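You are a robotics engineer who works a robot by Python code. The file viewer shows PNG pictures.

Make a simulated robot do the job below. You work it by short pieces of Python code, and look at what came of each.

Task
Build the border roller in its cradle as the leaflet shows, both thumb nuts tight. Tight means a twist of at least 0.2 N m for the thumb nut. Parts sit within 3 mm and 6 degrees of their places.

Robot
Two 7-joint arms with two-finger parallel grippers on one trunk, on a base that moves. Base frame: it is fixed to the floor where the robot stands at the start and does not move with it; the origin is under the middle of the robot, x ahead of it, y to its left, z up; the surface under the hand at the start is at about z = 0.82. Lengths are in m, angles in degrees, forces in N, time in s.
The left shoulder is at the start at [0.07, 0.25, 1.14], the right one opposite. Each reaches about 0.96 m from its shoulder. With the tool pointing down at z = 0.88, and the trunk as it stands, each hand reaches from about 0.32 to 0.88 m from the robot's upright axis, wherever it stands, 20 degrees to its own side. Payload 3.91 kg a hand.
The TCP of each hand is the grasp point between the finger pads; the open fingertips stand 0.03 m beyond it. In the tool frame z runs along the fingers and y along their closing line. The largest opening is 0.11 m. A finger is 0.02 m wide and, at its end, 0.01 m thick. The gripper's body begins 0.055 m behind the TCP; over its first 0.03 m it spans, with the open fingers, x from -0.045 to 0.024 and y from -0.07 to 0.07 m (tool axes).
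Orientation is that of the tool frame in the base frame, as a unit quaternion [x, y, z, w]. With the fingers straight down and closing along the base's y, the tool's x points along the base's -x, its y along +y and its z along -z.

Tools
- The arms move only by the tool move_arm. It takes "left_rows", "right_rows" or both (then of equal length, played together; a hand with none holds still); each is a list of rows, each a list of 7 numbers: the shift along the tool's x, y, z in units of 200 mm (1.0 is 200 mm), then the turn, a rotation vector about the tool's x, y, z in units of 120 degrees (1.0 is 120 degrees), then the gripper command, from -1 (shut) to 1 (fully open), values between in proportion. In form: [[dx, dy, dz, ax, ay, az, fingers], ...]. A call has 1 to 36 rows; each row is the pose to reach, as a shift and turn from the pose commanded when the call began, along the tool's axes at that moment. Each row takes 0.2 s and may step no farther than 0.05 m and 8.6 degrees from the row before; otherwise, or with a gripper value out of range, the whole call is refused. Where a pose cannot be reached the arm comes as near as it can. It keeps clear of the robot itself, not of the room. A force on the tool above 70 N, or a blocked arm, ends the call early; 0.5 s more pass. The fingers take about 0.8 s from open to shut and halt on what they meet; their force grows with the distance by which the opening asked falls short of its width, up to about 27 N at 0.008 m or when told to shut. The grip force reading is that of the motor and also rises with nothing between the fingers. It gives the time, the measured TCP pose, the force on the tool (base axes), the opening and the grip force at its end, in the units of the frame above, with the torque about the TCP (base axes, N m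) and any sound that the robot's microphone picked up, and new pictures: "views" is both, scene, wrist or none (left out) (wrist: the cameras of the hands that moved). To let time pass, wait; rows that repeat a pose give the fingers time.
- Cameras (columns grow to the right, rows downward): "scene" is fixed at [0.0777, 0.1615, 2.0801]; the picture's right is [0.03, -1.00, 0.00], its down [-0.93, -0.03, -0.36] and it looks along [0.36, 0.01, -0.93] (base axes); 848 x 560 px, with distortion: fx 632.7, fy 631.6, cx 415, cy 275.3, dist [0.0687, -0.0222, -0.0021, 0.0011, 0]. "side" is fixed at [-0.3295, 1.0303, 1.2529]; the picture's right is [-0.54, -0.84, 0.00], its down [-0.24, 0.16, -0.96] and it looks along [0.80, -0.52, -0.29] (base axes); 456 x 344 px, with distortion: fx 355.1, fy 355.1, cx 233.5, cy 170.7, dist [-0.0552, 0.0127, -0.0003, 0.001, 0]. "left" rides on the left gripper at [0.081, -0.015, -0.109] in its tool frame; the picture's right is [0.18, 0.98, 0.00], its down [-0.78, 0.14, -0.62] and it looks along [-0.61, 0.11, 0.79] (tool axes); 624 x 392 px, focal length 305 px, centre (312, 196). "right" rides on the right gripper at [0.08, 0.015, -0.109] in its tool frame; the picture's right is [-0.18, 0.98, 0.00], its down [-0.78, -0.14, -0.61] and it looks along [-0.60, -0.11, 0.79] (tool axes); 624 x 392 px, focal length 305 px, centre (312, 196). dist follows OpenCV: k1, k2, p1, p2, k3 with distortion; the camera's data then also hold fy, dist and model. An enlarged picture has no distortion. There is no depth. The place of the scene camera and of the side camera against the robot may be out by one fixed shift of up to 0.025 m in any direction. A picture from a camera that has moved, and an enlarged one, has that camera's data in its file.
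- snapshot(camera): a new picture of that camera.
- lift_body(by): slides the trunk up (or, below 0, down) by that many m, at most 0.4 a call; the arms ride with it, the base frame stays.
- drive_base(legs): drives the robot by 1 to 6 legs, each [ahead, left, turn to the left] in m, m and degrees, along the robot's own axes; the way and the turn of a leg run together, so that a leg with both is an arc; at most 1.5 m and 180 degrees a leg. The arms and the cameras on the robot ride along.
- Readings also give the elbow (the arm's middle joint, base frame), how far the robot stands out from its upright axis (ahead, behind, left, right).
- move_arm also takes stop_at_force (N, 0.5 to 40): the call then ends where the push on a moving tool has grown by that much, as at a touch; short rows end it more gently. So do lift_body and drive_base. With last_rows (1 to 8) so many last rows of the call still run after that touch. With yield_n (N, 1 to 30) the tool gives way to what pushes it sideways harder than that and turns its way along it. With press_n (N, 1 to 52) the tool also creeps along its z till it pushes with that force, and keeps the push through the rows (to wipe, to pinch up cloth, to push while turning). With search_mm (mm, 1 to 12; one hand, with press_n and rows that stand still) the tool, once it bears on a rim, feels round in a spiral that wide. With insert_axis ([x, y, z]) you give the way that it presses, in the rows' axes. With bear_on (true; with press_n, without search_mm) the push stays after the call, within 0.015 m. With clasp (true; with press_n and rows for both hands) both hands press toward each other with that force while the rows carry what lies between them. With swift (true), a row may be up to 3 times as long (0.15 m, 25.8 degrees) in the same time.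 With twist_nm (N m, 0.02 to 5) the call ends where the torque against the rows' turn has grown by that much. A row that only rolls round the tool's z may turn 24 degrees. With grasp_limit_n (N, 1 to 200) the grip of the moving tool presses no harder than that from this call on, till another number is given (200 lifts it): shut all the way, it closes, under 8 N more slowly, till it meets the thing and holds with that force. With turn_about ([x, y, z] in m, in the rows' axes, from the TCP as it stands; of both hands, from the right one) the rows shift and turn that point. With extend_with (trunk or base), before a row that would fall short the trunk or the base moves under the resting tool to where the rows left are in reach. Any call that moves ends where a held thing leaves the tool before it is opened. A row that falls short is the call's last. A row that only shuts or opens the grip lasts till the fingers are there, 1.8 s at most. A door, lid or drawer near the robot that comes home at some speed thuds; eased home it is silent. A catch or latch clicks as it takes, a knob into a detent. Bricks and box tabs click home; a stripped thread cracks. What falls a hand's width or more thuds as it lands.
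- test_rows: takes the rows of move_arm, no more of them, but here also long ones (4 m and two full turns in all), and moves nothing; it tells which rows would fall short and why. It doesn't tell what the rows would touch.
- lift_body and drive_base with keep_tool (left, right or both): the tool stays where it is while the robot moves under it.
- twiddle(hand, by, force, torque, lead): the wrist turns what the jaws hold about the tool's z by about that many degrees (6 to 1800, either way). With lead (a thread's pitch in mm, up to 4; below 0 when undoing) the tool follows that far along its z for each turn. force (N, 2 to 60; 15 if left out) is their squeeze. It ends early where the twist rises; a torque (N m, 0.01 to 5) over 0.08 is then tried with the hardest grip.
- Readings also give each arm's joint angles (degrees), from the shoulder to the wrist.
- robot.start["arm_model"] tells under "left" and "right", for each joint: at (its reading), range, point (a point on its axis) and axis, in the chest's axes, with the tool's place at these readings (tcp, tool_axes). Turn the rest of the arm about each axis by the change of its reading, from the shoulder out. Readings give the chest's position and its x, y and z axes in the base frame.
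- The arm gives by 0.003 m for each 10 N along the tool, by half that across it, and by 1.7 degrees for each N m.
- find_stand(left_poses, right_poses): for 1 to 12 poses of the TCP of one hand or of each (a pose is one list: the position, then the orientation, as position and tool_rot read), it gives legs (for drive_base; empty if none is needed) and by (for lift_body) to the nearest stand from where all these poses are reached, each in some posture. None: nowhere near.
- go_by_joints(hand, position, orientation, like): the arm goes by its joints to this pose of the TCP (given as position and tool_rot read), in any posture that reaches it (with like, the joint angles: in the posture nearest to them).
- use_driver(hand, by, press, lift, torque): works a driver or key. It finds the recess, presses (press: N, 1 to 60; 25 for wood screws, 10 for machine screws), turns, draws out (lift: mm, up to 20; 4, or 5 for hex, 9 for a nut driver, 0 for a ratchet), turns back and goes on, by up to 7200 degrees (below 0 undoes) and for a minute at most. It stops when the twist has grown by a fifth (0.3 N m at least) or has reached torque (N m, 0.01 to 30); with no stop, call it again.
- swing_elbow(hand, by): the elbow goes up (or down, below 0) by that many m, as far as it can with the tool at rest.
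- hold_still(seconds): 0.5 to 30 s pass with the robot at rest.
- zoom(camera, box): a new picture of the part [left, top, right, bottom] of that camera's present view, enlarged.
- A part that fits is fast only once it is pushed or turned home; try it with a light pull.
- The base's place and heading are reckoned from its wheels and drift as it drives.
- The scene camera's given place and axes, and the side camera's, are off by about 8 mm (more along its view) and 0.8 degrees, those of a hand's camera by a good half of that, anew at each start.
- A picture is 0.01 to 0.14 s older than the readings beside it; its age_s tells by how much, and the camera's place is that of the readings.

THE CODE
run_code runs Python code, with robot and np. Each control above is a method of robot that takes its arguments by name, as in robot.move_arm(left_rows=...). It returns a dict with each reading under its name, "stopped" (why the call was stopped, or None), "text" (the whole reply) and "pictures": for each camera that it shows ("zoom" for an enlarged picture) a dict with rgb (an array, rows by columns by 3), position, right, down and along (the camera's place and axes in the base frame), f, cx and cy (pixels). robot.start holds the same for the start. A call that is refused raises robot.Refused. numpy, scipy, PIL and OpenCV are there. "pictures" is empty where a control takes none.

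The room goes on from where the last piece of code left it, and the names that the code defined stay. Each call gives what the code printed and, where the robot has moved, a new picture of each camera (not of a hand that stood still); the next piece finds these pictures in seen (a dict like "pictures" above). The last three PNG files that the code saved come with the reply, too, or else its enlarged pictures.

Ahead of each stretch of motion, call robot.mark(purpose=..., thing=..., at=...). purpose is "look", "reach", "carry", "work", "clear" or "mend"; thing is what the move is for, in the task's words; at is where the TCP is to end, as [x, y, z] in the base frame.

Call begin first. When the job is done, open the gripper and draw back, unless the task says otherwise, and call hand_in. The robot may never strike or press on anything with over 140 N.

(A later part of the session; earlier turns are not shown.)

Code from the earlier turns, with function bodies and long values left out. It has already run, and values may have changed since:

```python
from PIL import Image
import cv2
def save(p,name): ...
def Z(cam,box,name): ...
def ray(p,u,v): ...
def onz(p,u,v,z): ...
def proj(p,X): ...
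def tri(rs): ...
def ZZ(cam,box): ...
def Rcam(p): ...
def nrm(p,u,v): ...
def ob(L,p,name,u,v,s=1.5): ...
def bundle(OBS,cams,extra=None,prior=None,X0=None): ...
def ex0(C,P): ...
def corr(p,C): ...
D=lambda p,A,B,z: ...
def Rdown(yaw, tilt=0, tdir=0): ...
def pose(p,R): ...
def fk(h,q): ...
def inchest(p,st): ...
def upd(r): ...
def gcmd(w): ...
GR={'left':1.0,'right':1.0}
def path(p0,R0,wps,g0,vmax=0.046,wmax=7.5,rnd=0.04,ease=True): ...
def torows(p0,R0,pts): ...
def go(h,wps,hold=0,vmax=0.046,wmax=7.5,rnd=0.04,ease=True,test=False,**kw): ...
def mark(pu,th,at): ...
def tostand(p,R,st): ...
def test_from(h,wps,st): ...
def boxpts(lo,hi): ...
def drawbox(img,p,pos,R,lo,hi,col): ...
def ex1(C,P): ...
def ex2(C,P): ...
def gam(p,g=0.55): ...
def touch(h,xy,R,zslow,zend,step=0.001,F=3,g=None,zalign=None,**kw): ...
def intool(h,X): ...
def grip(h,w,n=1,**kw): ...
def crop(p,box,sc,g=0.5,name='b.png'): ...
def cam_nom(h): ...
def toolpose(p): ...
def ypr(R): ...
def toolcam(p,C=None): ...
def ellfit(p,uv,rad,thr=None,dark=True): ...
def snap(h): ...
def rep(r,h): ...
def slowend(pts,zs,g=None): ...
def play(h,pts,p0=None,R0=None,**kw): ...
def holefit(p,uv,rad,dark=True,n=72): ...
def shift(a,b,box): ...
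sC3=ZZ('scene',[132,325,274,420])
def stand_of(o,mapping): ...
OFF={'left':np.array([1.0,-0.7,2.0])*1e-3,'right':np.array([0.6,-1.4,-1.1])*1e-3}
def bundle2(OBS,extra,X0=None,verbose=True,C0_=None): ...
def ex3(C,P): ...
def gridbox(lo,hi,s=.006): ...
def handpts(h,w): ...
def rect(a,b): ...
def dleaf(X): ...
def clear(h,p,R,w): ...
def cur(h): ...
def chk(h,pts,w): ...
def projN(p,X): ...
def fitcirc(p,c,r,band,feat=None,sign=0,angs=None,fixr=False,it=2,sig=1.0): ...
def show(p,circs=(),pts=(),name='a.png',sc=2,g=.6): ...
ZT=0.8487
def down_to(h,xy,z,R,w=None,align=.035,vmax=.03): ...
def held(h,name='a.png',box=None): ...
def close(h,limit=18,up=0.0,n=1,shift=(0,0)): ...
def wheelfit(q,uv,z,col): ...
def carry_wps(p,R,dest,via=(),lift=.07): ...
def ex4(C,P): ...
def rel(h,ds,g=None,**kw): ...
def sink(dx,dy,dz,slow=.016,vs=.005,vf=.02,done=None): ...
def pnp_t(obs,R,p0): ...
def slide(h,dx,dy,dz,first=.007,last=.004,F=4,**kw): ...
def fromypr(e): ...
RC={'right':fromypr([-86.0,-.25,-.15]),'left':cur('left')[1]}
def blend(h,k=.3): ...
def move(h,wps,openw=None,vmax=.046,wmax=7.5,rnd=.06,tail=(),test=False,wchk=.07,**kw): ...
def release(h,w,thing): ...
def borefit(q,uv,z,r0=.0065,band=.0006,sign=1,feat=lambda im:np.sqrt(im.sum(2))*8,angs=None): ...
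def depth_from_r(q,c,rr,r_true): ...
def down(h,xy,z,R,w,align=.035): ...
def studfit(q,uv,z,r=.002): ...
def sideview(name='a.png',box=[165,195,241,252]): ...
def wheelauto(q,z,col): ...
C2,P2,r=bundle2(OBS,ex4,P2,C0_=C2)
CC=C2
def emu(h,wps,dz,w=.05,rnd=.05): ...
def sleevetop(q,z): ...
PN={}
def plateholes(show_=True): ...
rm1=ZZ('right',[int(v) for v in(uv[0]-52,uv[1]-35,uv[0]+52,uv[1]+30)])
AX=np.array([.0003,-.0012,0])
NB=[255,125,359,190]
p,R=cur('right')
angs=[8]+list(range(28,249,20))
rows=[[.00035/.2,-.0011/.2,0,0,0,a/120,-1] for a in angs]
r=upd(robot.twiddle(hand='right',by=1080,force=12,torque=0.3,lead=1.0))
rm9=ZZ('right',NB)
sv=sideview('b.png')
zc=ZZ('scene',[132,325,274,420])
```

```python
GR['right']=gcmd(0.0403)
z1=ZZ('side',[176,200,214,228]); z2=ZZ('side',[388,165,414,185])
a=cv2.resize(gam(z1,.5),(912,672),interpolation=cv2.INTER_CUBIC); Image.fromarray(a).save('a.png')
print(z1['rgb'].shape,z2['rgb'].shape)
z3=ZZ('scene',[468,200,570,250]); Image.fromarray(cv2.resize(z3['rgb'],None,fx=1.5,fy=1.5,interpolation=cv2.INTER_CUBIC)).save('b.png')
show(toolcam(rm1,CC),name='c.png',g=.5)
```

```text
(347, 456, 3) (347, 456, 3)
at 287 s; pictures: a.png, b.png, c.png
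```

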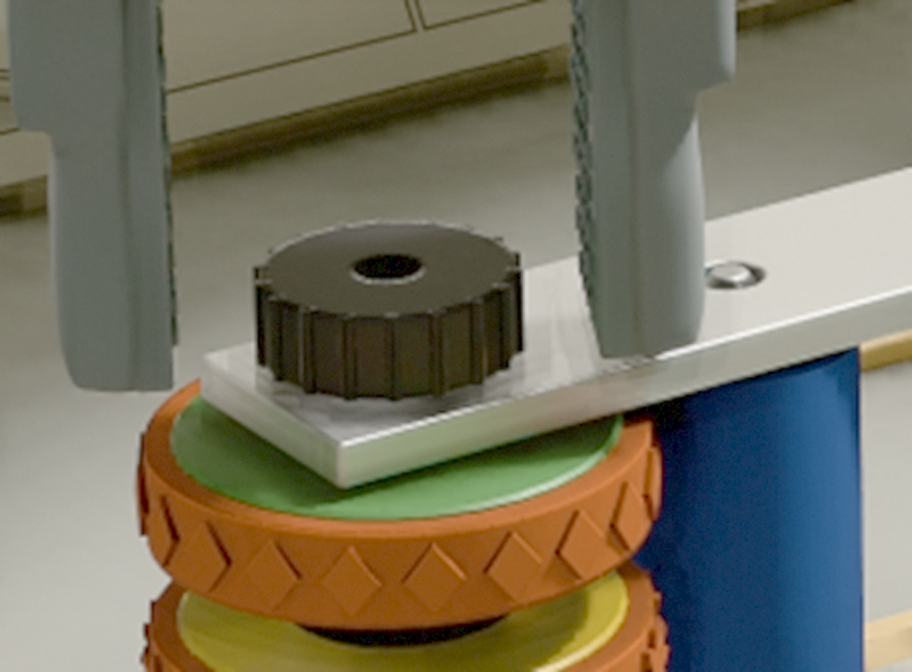

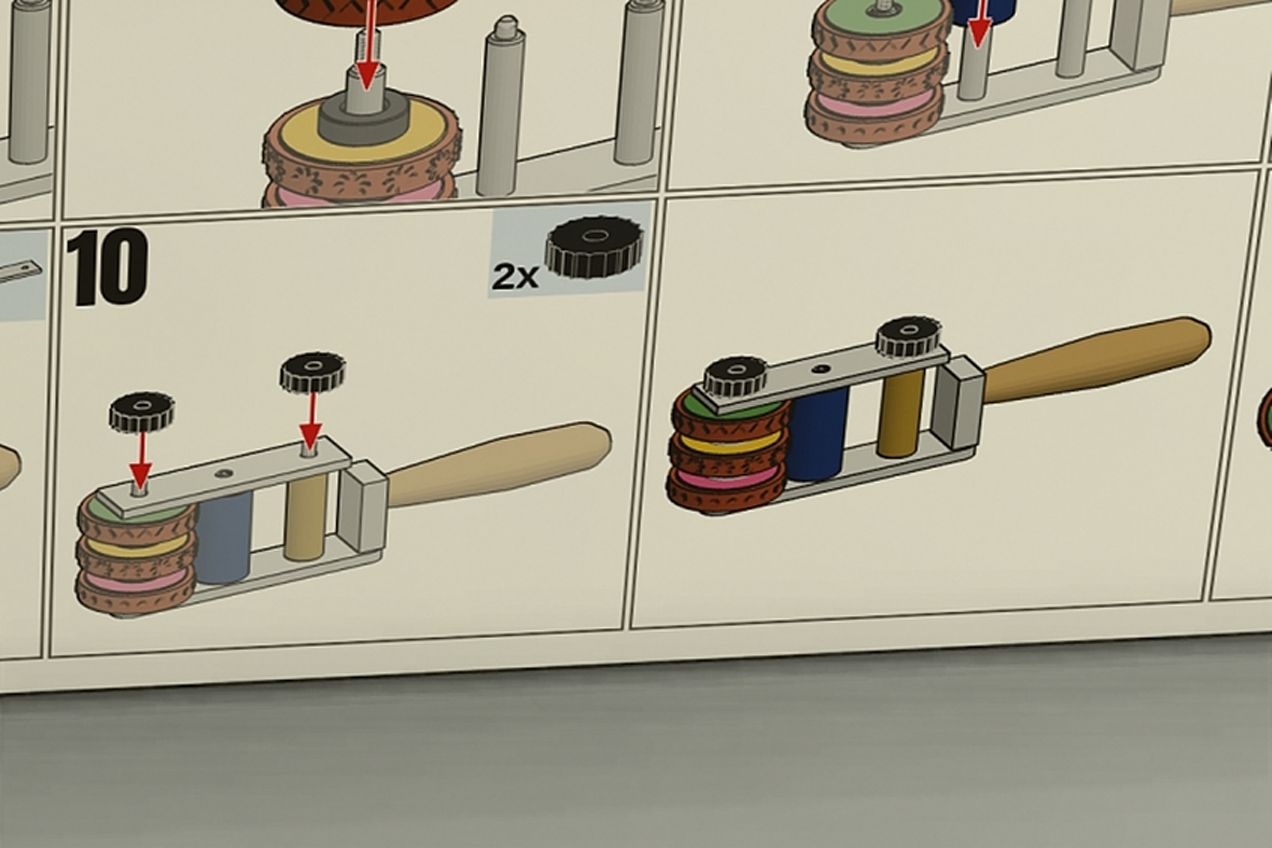

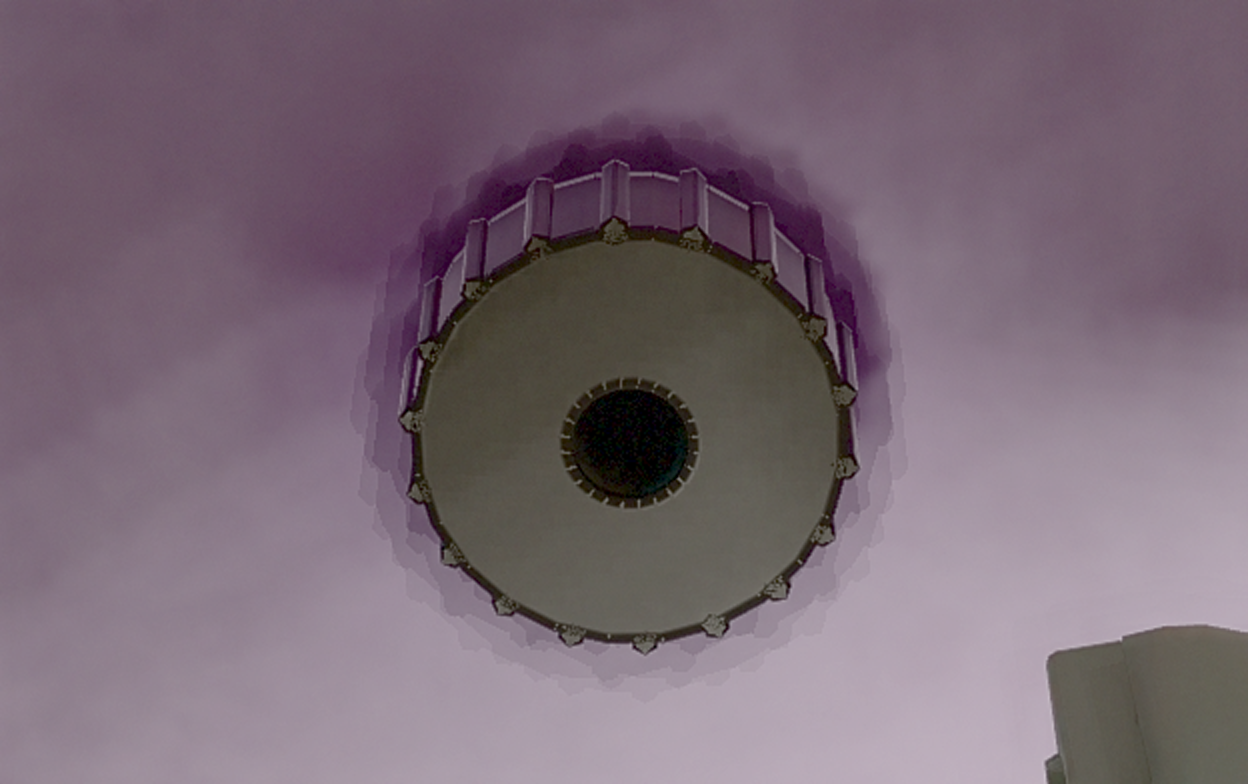

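```python
img=z3['rgb']; print(img.shape)
def cr(x0,y0,w=110,h=90,s=6): return cv2.resize(img[y0:y0+h,x0:x0+w],None,fx=s,fy=s,interpolation=cv2.INTER_CUBIC)
Image.fromarray(np.vstack([cr(45,260,200,90),cr(443,191,200,90)])).save('a.png')
Image.fromarray(cv2.resize(gam(z2,.6),(912,694),interpolation=cv2.INTER_CUBIC)).save('b.png')
```

```text
(565, 848, 3)
at 287 s; pictures: a.png, b.png
```

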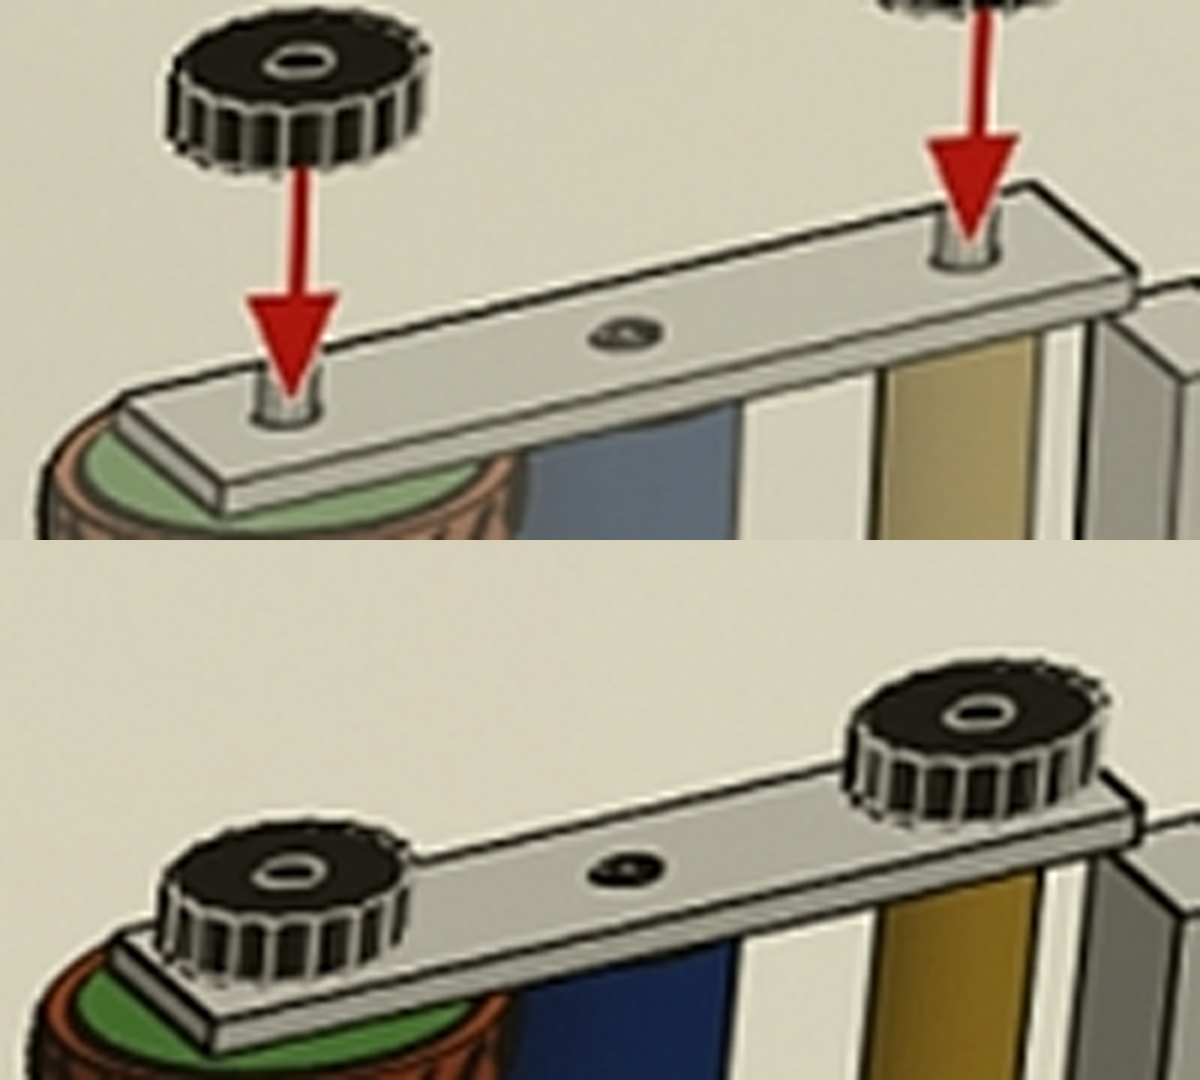

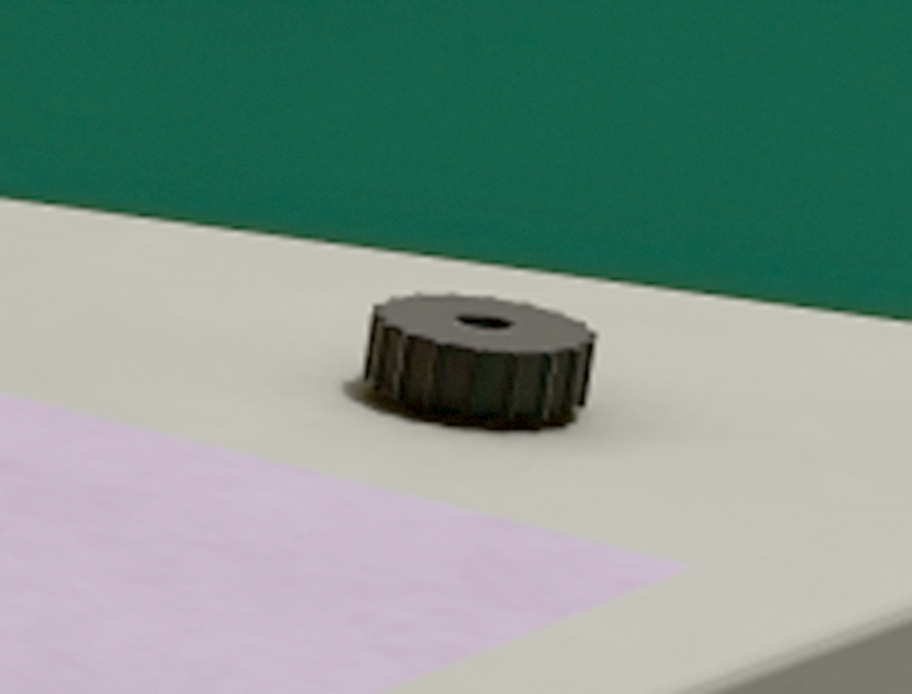

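```python
p,R=cur('right'); print(p,ypr(R),P2['nut2'],P2['nut1'] if 'nut1' in P2 else None, OFF['right'])
n2=P2['nut2']; Rn=Rdown(-86)
hov=np.r_[n2[:2]-Rn.apply(AX)[:2],0.915]
wp=[(p+np.array([0,0,.055]),RC['right'],None),((0.47,0.42,1.005),Rdown(-170),None),((0.49,0.26,1.005),Rdown(-145),None),((0.48,-0.02,0.975),Rdown(-110),None),(hov,Rn,0.04)]
pts=move('right',wp,test=True,rnd=.05)
print(np.round([q[0] for q in pts][:8],4)); print([round(float(ypr(q[1])[0])) for q in pts])
```

```text
[0.369  0.6775 0.9267] [157.53   0.66  -0.06] [ 0.4115 -0.2621  0.8299] [ 0.4225 -0.1223  0.83  ] [ 0.0006 -0.0014 -0.0011]
25 every row is in reach leaflets [0.1822 0.1535]
[[0.369  0.6775 0.9424]
 [0.3703 0.6743 0.9706]
 [0.3824 0.6434 0.9848]
 [0.3987 0.6018 0.9886]
 [0.415  0.5603 0.9923]
 [0.4313 0.5188 0.9961]
 [0.4475 0.4773 0.9998]
 [0.4625 0.4354 1.0031]]
[158, 158, 162, 167, 172, 178, -177, -172, -166, -159, -152, -145, -139, -134, -128, -123, -117, -112, -107, -103, -99, -95, -90, -87, -86]
at 287 s; pictures: scene, side
```

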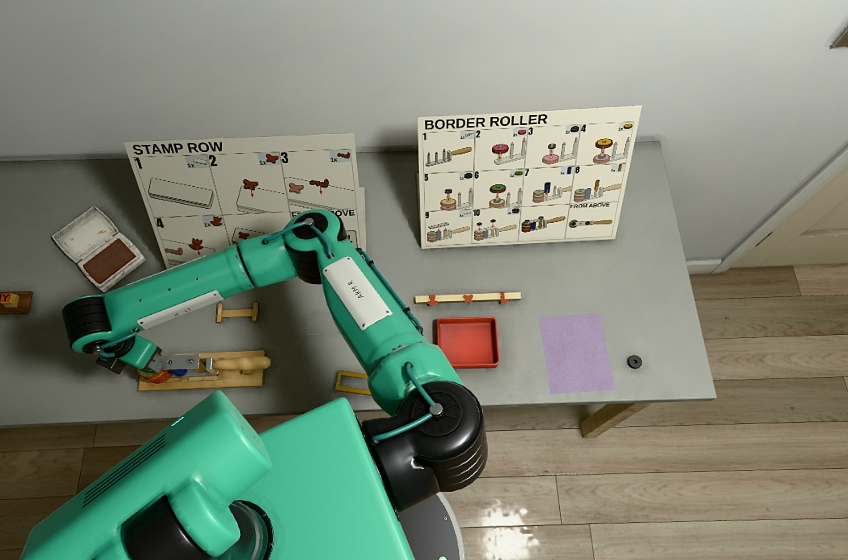

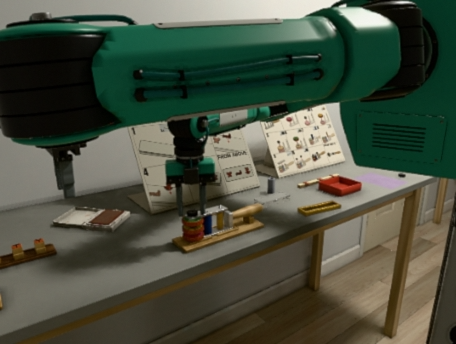

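```python
mark('reach','second thumb nut',np.r_[hov[:2],ZT+.0025])
r=move('right',wp,rnd=.05)
pic=snap('right'); q=corr(pic,CC); uv=proj(q,n2); print(uv)
bx=[int(uv[0]-52),int(uv[1]-33),int(uv[0]+52),int(uv[1]+32)]
rk1=ZZ('right',bx); q=corr(rk1,CC)
c,rr,e,_=fitcirc(q,n2,.0036,.002,it=3); print(c,rr,e)
show(q,[(c,rr,(255,0,0)),(c,.0125,(0,255,0))],name='a.png',g=.5)
```

```text
25 every row is in reach leaflets [0.1822 0.1535]
right t 293.1 p [ 0.4115 -0.2614  0.9126] ypr [-86.15  -0.01   0.35] | read [0.4102, -0.2626, 0.9133] F [-0.4, -1.3, -0.7] M [0.02, 0.0, 0.0] w 0.0403 g 0.0
   q [69.0, 130.0, -110.6, 110.4, -88.7, 50.9, -90.7] elbow [0.1192, -0.2632, 1.3381] chest [0.0182, 0.3216, 1.256]
    ["right joints allow a turn about the tool's z of: [260.0, -80.0]"]
[308.9851 120.1165]
[ 0.4125 -0.263   0.8299] 0.0037054478322061596 0.12160032186637199
at 293 s; pictures: scene, right, side, a.png
```

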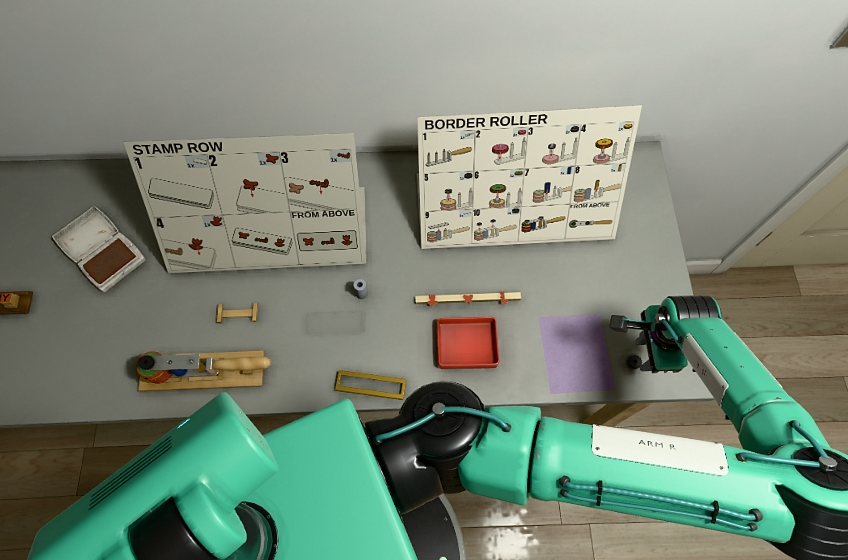

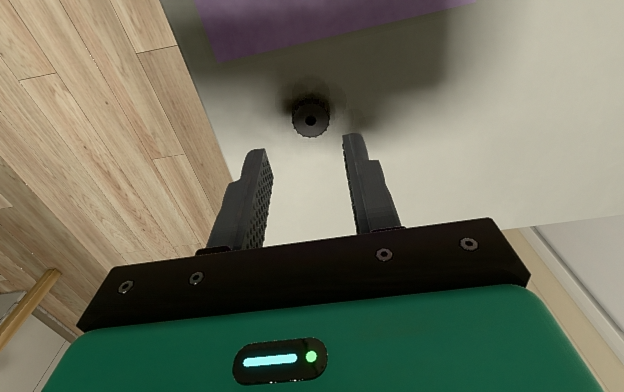

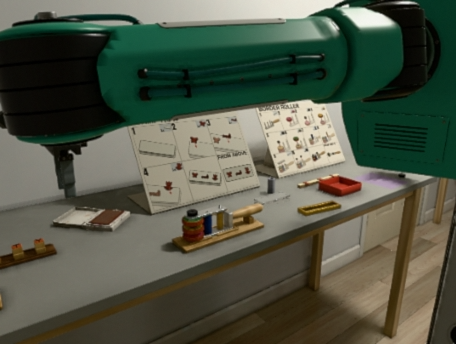

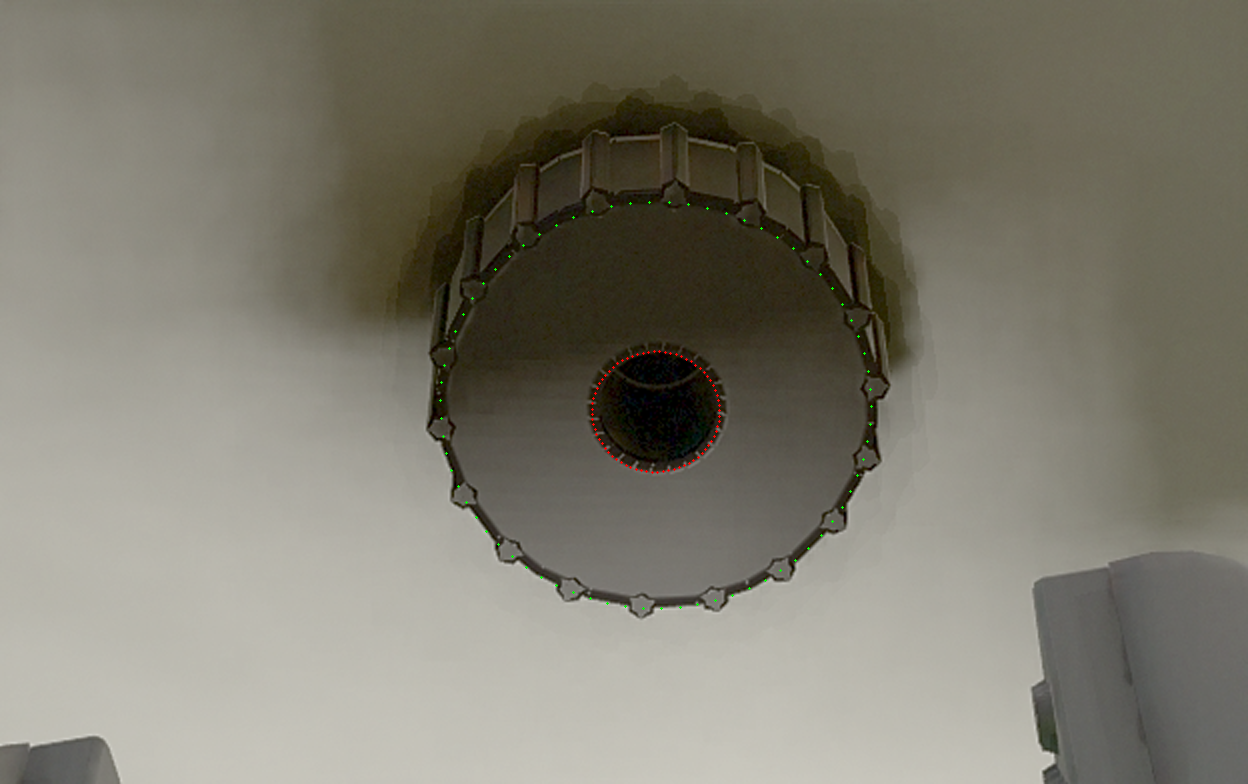

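```python
r=down('right',c,ZT+.0025,Rn,0.037)
rk2=ZZ('right',NB); q=toolcam(rk2,CC); p,R=cur('right'); zt=p[2]-0.8299
c2,rr,e,_=fitcirc(q,np.array([0.0003,-0.0012,zt]),.0037,.002,it=3); print(c2,rr,e)
show(q,[(c2,rr,(255,0,0)),(c2,.0125,(0,255,0))],name='a.png',g=.5)
```

```text
3 every row is in reach leaflets [0.2271 0.4867]
right t 294.1 p [ 0.4151 -0.2627  0.8506] ypr [-86.2    0.15   0.33] | read [0.4139, -0.2635, 0.8516] F [-0.3, 0.6, 0.4] M [-0.03, 0.02, 0.02] w 0.0373 g 0.0
   q [71.5, 123.4, -120.1, 105.2, -90.9, 43.5, -88.8] elbow [0.158, -0.2666, 1.3107] chest [0.0174, 0.3203, 1.2541]
    ["right joints allow a turn about the tool's z of: [260.0, -80.0]"]
[-0.0015 -0.0035  0.0207] 0.0034122233906180317 0.03428746581515471
at 294 s; pictures: scene, right, side, a.png
```

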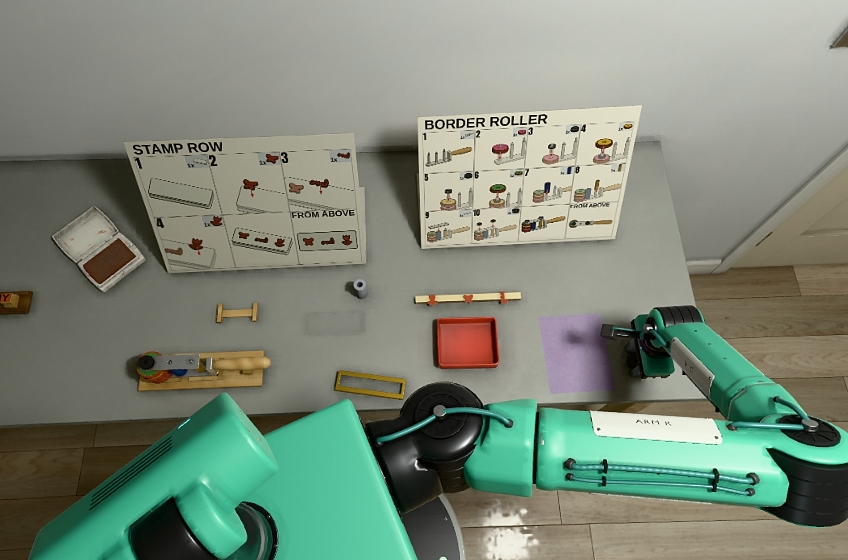

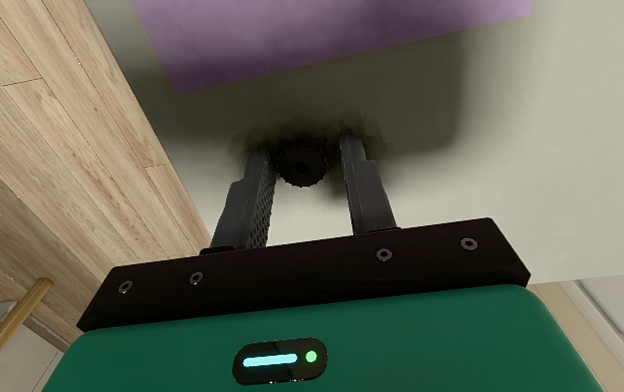

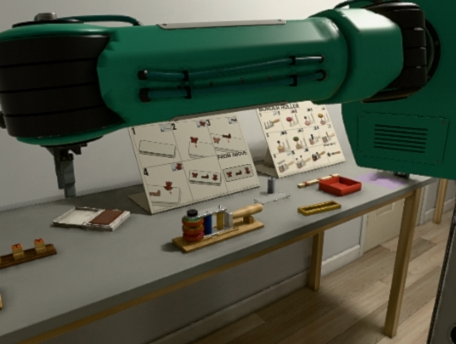

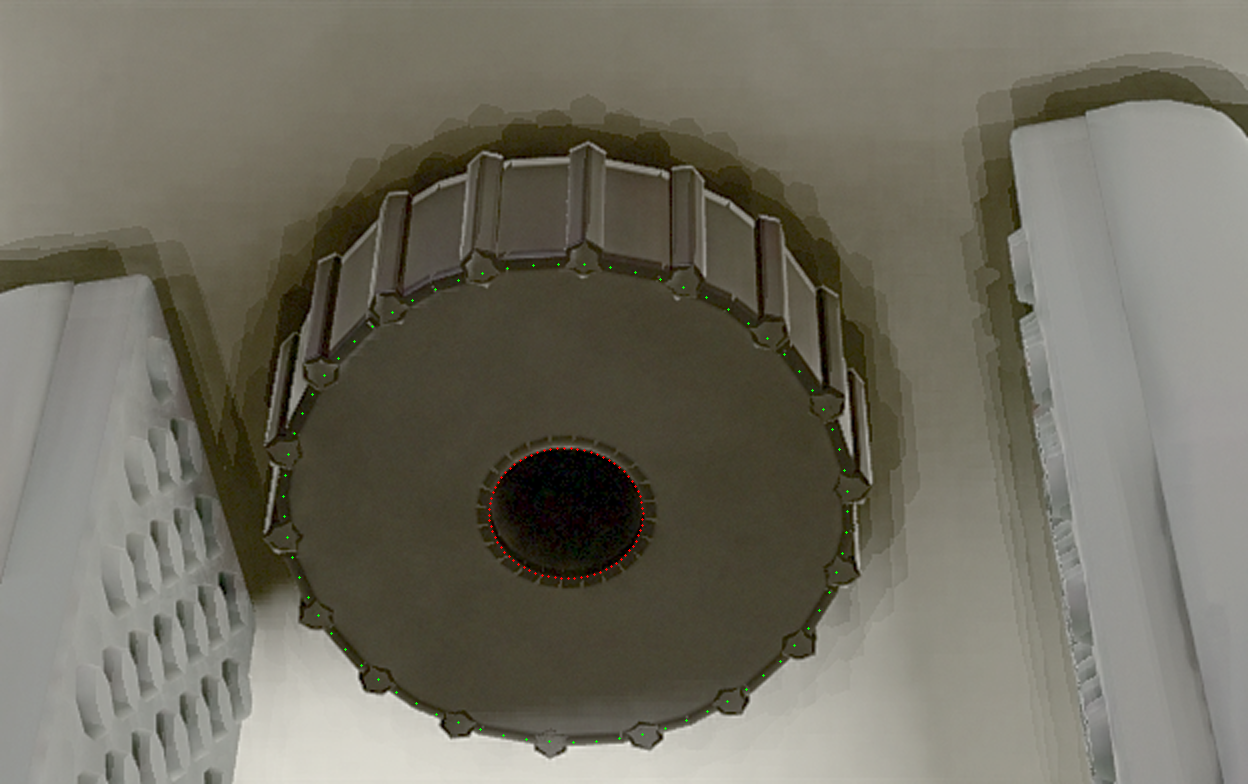

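```python
r=close('right',16,up=0.0004,shift=(-.0016,-.0022))
rk3=ZZ('right',NB); q=toolcam(rk3,CC); p,R=cur('right'); zt=p[2]-0.8299
cn2,rr,e,_=fitcirc(q,np.array([0.0,-0.0012,0.0213]),.0034,.0015,it=3); print(cn2,rr,e,zt)
show(q,[(cn2,rr,(255,0,0)),(cn2,.0125,(0,255,0))],name='a.png',g=.5)
sv=sideview('b.png'); zc=ZZ('scene',[132,325,274,420]); Image.fromarray(zc['rgb']).save('c.png')
```

```text
right t 295.0 p [ 0.4128 -0.266   0.8507] ypr [-86.01  -0.17   0.35] | read [0.4123, -0.2671, 0.8514] F [0.4, 0.0, 0.2] M [-0.03, -0.02, -0.01] w 0.0256 g 15.5
   q [71.4, 123.9, -120.2, 105.2, -90.7, 43.0, -89.4] elbow [0.1557, -0.27, 1.3153] chest [0.0177, 0.3201, 1.2541]
    ["right joints allow a turn about the tool's z of: [260.0, -80.0]"]
[ 0.0002 -0.0014  0.0213] 0.003691872619419439 0.09332728648781441 0.0207900585727403
at 295 s; pictures: scene, right, side, a.png, b.png, c.png
```

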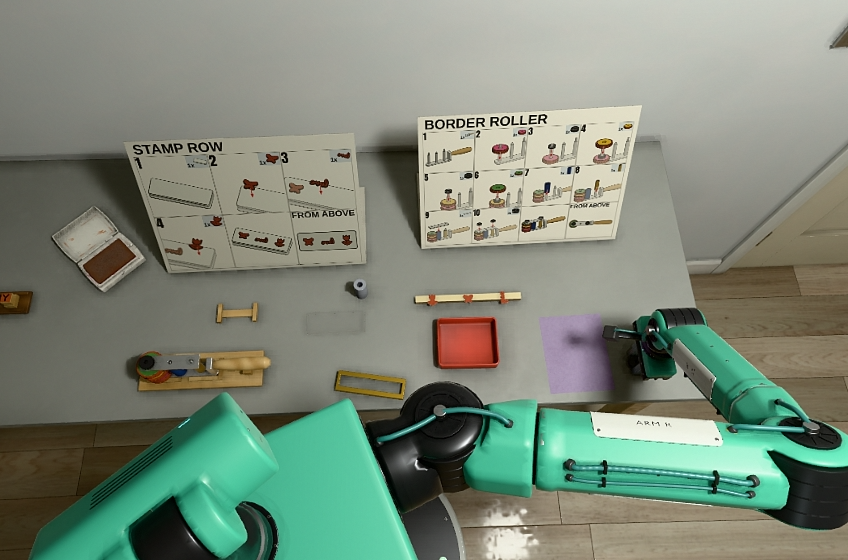

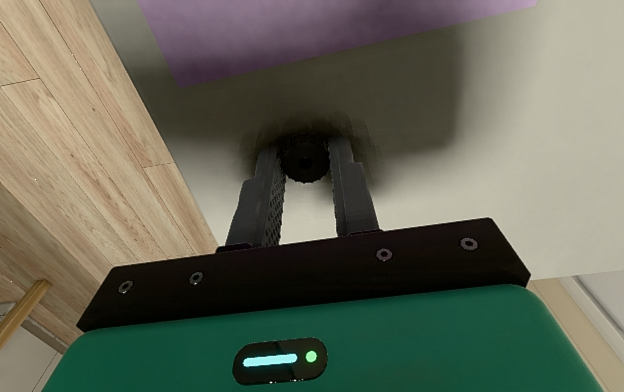

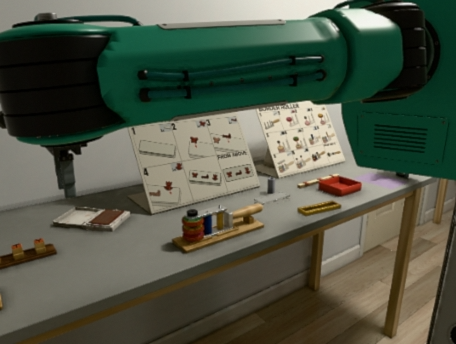

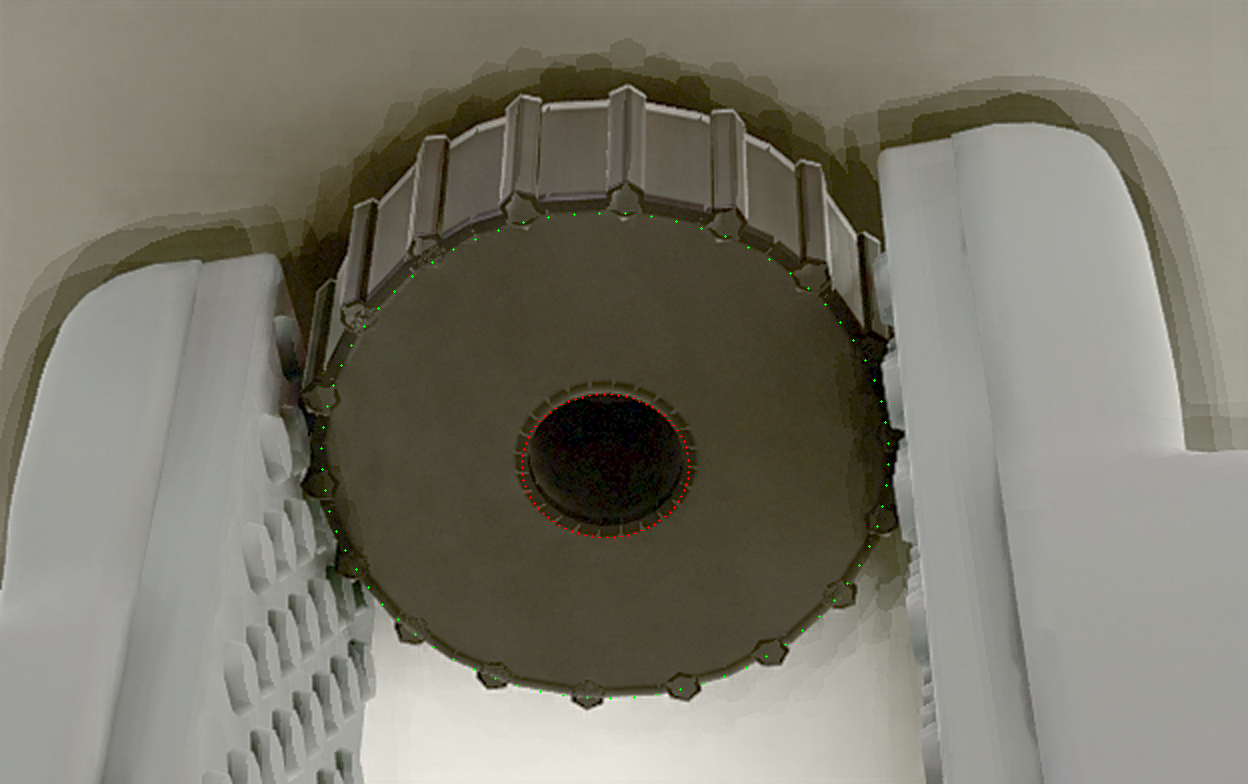

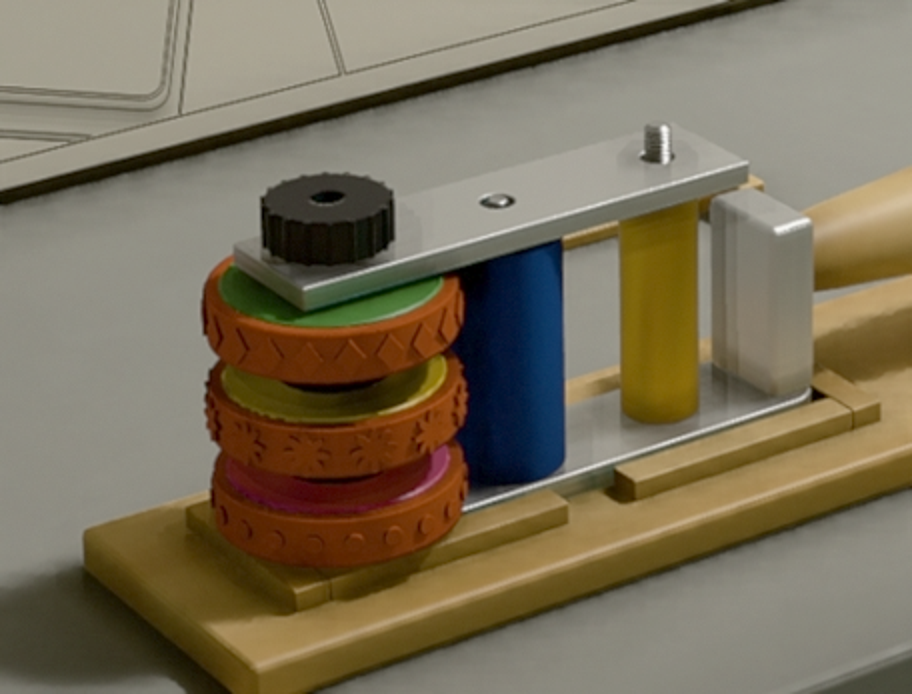

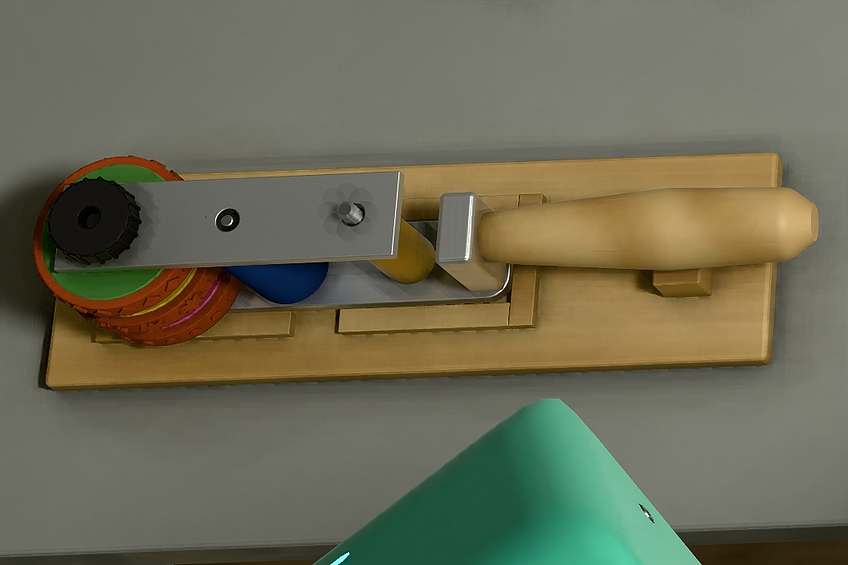

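```python
p,R=cur('right'); RT=Rdown(66)
st3=PN['post3']+np.array([0,-.0015,0])
hov=np.r_[st3[:2]-RT.apply(cn2)[:2],0.971]
wp=[(p+np.array([0,0,.06]),RC['right'],None),((0.48,-0.02,0.975),Rdown(-55),None),((0.48,0.28,0.995),Rdown(2),None),(hov+np.array([0,0,.012]),RT,None),(hov,RT,None)]
pts=move('right',wp,test=True,rnd=.05)
print(np.round([q[0] for q in pts],3)); print([round(float(ypr(q[1])[0])) for q in pts])
```

```text
26 every row is in reach leaflets [0.1857 0.1741]
[[ 0.413 -0.266  0.866]
 [ 0.413 -0.264  0.896]
 [ 0.421 -0.236  0.918]
 [ 0.432 -0.195  0.929]
 [ 0.444 -0.153  0.94 ]
 [ 0.455 -0.111  0.951]
 [ 0.467 -0.069  0.962]
 [ 0.476 -0.028  0.971]
 [ 0.48   0.011  0.977]
 [ 0.48   0.05   0.98 ]
 [ 0.48   0.088  0.982]
 [ 0.48   0.127  0.985]
 [ 0.48   0.165  0.987]
 [ 0.48   0.203  0.99 ]
 [ 0.48   0.242  0.992]
 [ 0.477  0.279  0.994]
 [ 0.468  0.316  0.994]
 [ 0.456  0.352  0.992]
 [ 0.444  0.389  0.991]
 [ 0.432  0.425  0.99 ]
 [ 0.42   0.461  0.988]
 [ 0.407  0.497  0.987]
 [ 0.395  0.533  0.985]
 [ 0.383  0.569  0.984]
 [ 0.375  0.595  0.983]
 [ 0.374  0.598  0.971]]
[-86, -86, -82, -77, -72, -66, -61, -56, -49, -42, -34, -27, -20, -13, -5, 2, 9, 17, 24, 31, 38, 46, 53, 60, 65, 66]
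at 295 s; pictures: scene, side
```

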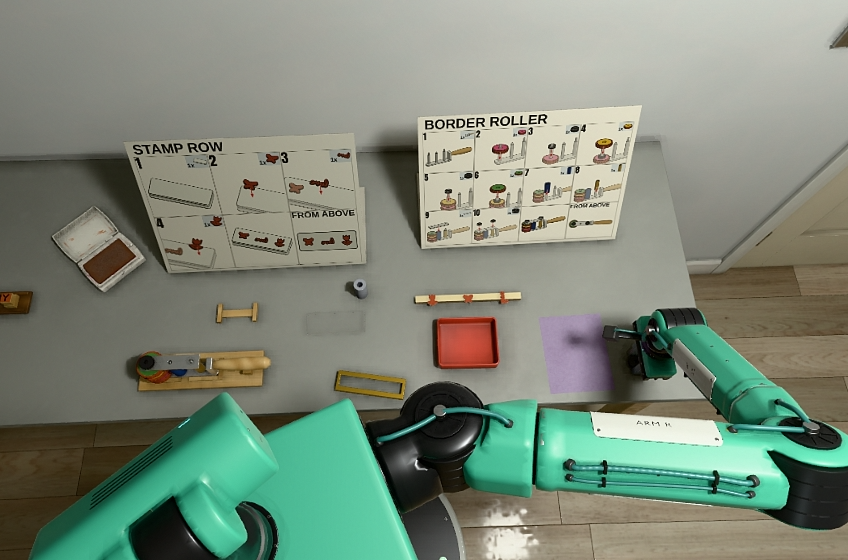

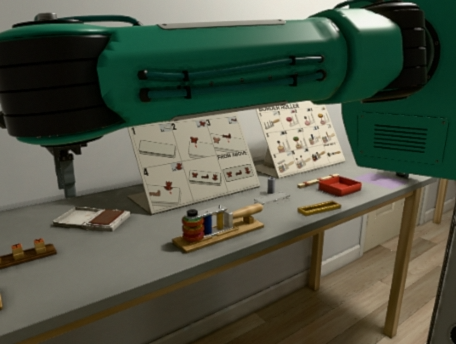

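```python
mark('carry','second thumb nut',np.r_[hov[:2],0.9296])
r=move('right',wp,rnd=.05)
rk4=ZZ('right',[240,100,374,184]); show(toolcam(rk4,CC),name='a.png')
pB,RB=cur('right')
```

```text
26 every row is in reach leaflets [0.1857 0.1741]
right t 301.2 p [0.372  0.6003 0.9705] ypr [66.08 -0.09 -0.07] | read [0.3715, 0.5994, 0.9715] F [0.3, -0.6, -0.4] M [-0.01, 0.07, -0.01] w 0.0256 g 15.3
   q [77.6, 7.0, -91.4, 103.2, -102.9, 89.9, -123.8] elbow [0.5502, 0.2725, 1.1683] chest [0.0192, 0.325, 1.2544]
    ["right joints allow a turn about the tool's z of: [300.0, -50.0]"]
at 301 s; pictures: scene, right, side, a.png
```

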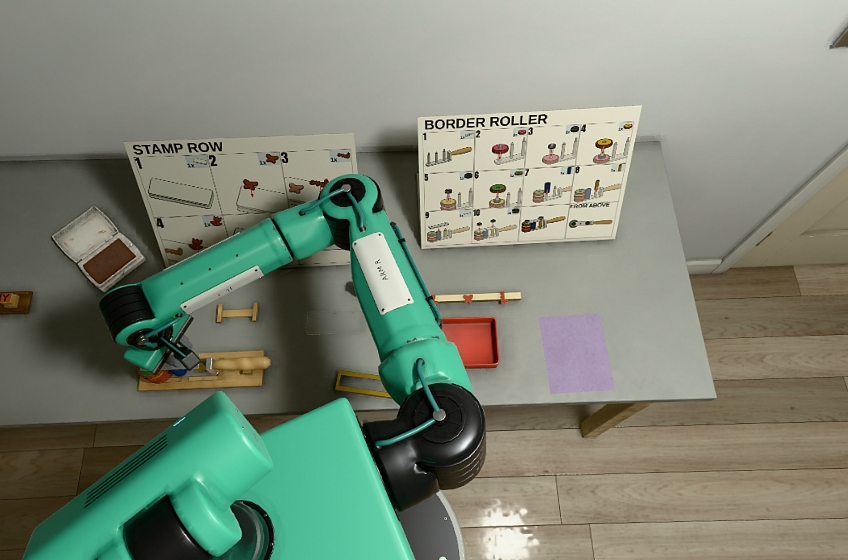

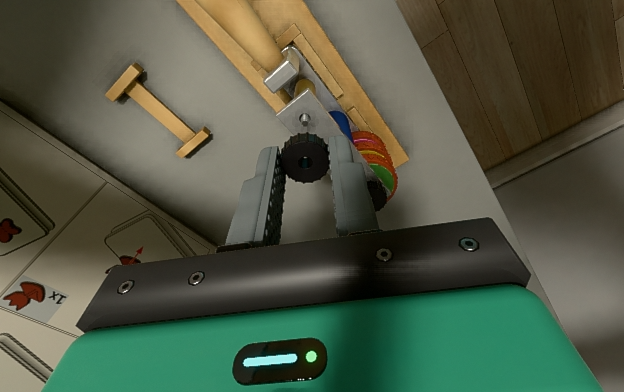

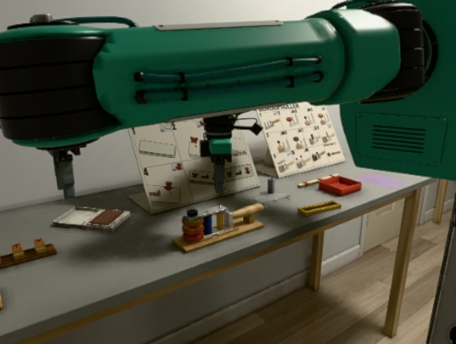

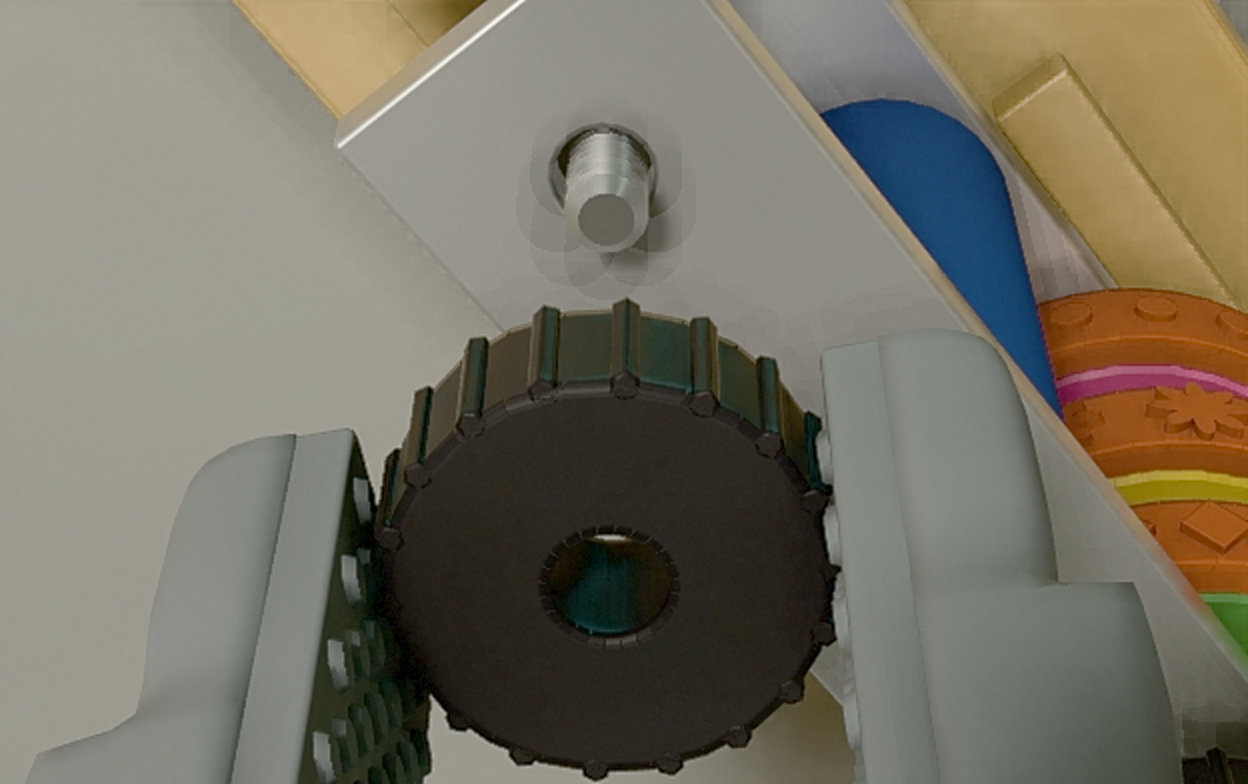

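```python
q=toolcam(rk4,CC); zs_=pB[2]-0.9007
stB=studfit(q,(606,221),zs_); print(stB, onz(q,606/2-.25,221/2-.25,zs_))
cA=onz(q,339/2-.25,146/2-.25,zs_+.0078); print(cA, stB-cA)
cn2=onz(q,610/2-.25,587/2-.25,0.0213); print(cn2)
rk5=ZZ('right',[250,55,370,130]); show(toolcam(rk5,CC),name='a.png')
```

```text
[ 0.0011 -0.0019  0.0698] [ 0.0009 -0.002   0.0698]
[ 0.0066 -0.0205  0.0776] [-0.0056  0.0185 -0.0078]
[ 0.0007 -0.0013  0.0213]
at 301 s; pictures: a.png
```

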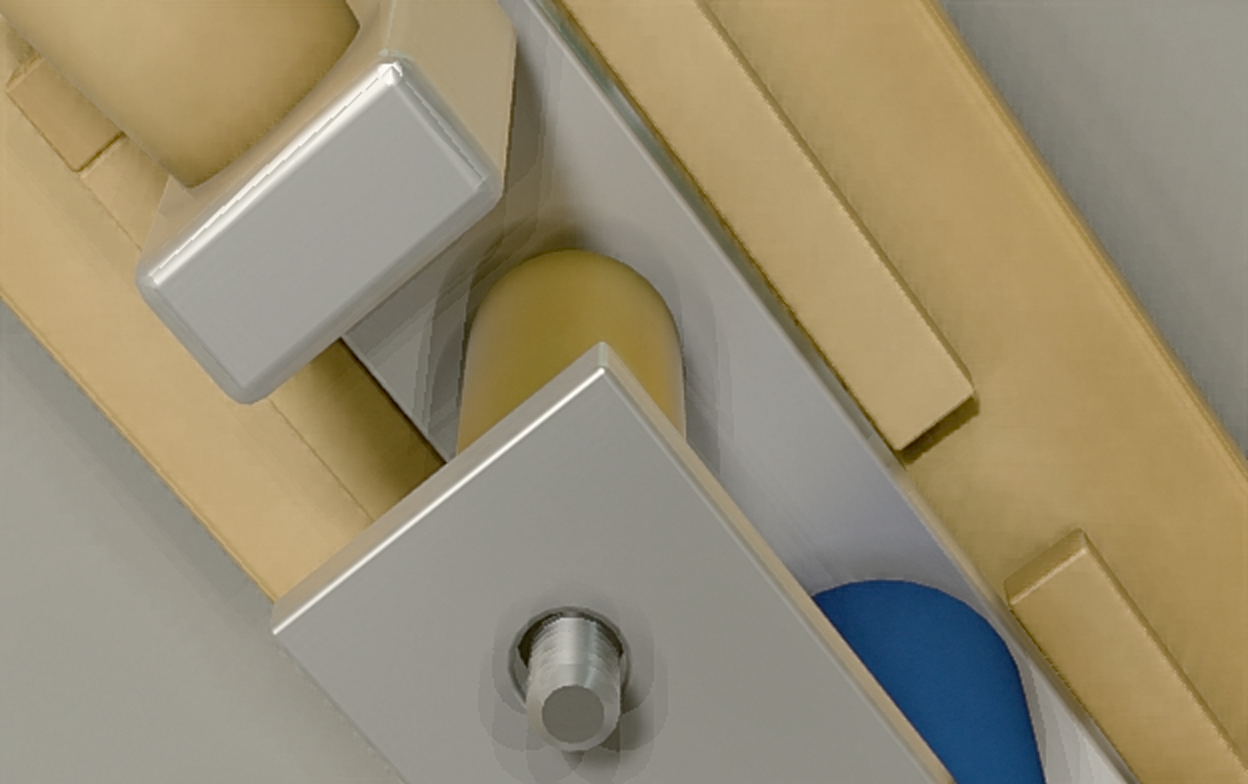

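```python
q=toolcam(rk5,CC); zp=pB[2]-0.8932
kA=onz(q,603/2-.25,369/2-.25,zp); kB=onz(q,276/2-.25,634/2-.25,zp); sB_=onz(q,573/2-.25,714/2-.25,zs_); print(kA,kB,sB_)
r=rel('right',sink(.0004,.0003,.0352,slow=.008,vs=.004))
rk6=ZZ('right',[250,80,370,155]); show(toolcam(rk6,CC),name='a.png'); sv=sideview('b.png')
```

```text
[0.0195 0.0035 0.0773] [ 0.0066 -0.0204  0.0773] [ 0.001  -0.0019  0.0698]
right t 302.3 p [0.3706 0.5974 0.9356] ypr [66.   -0.02  0.01] | read [0.3706, 0.5957, 0.9367] F [0.0, -0.1, -0.6] M [0.02, 0.0, 0.02] w 0.0256 g 15.5
   q [75.1, 6.9, -94.2, 102.0, -106.0, 87.3, -124.1] elbow [0.5437, 0.27, 1.1495] chest [0.0192, 0.325, 1.2544]
    ["right joints allow a turn about the tool's z of: [310.0, -50.0]"]
at 302 s; pictures: scene, right, side, a.png, b.png
```

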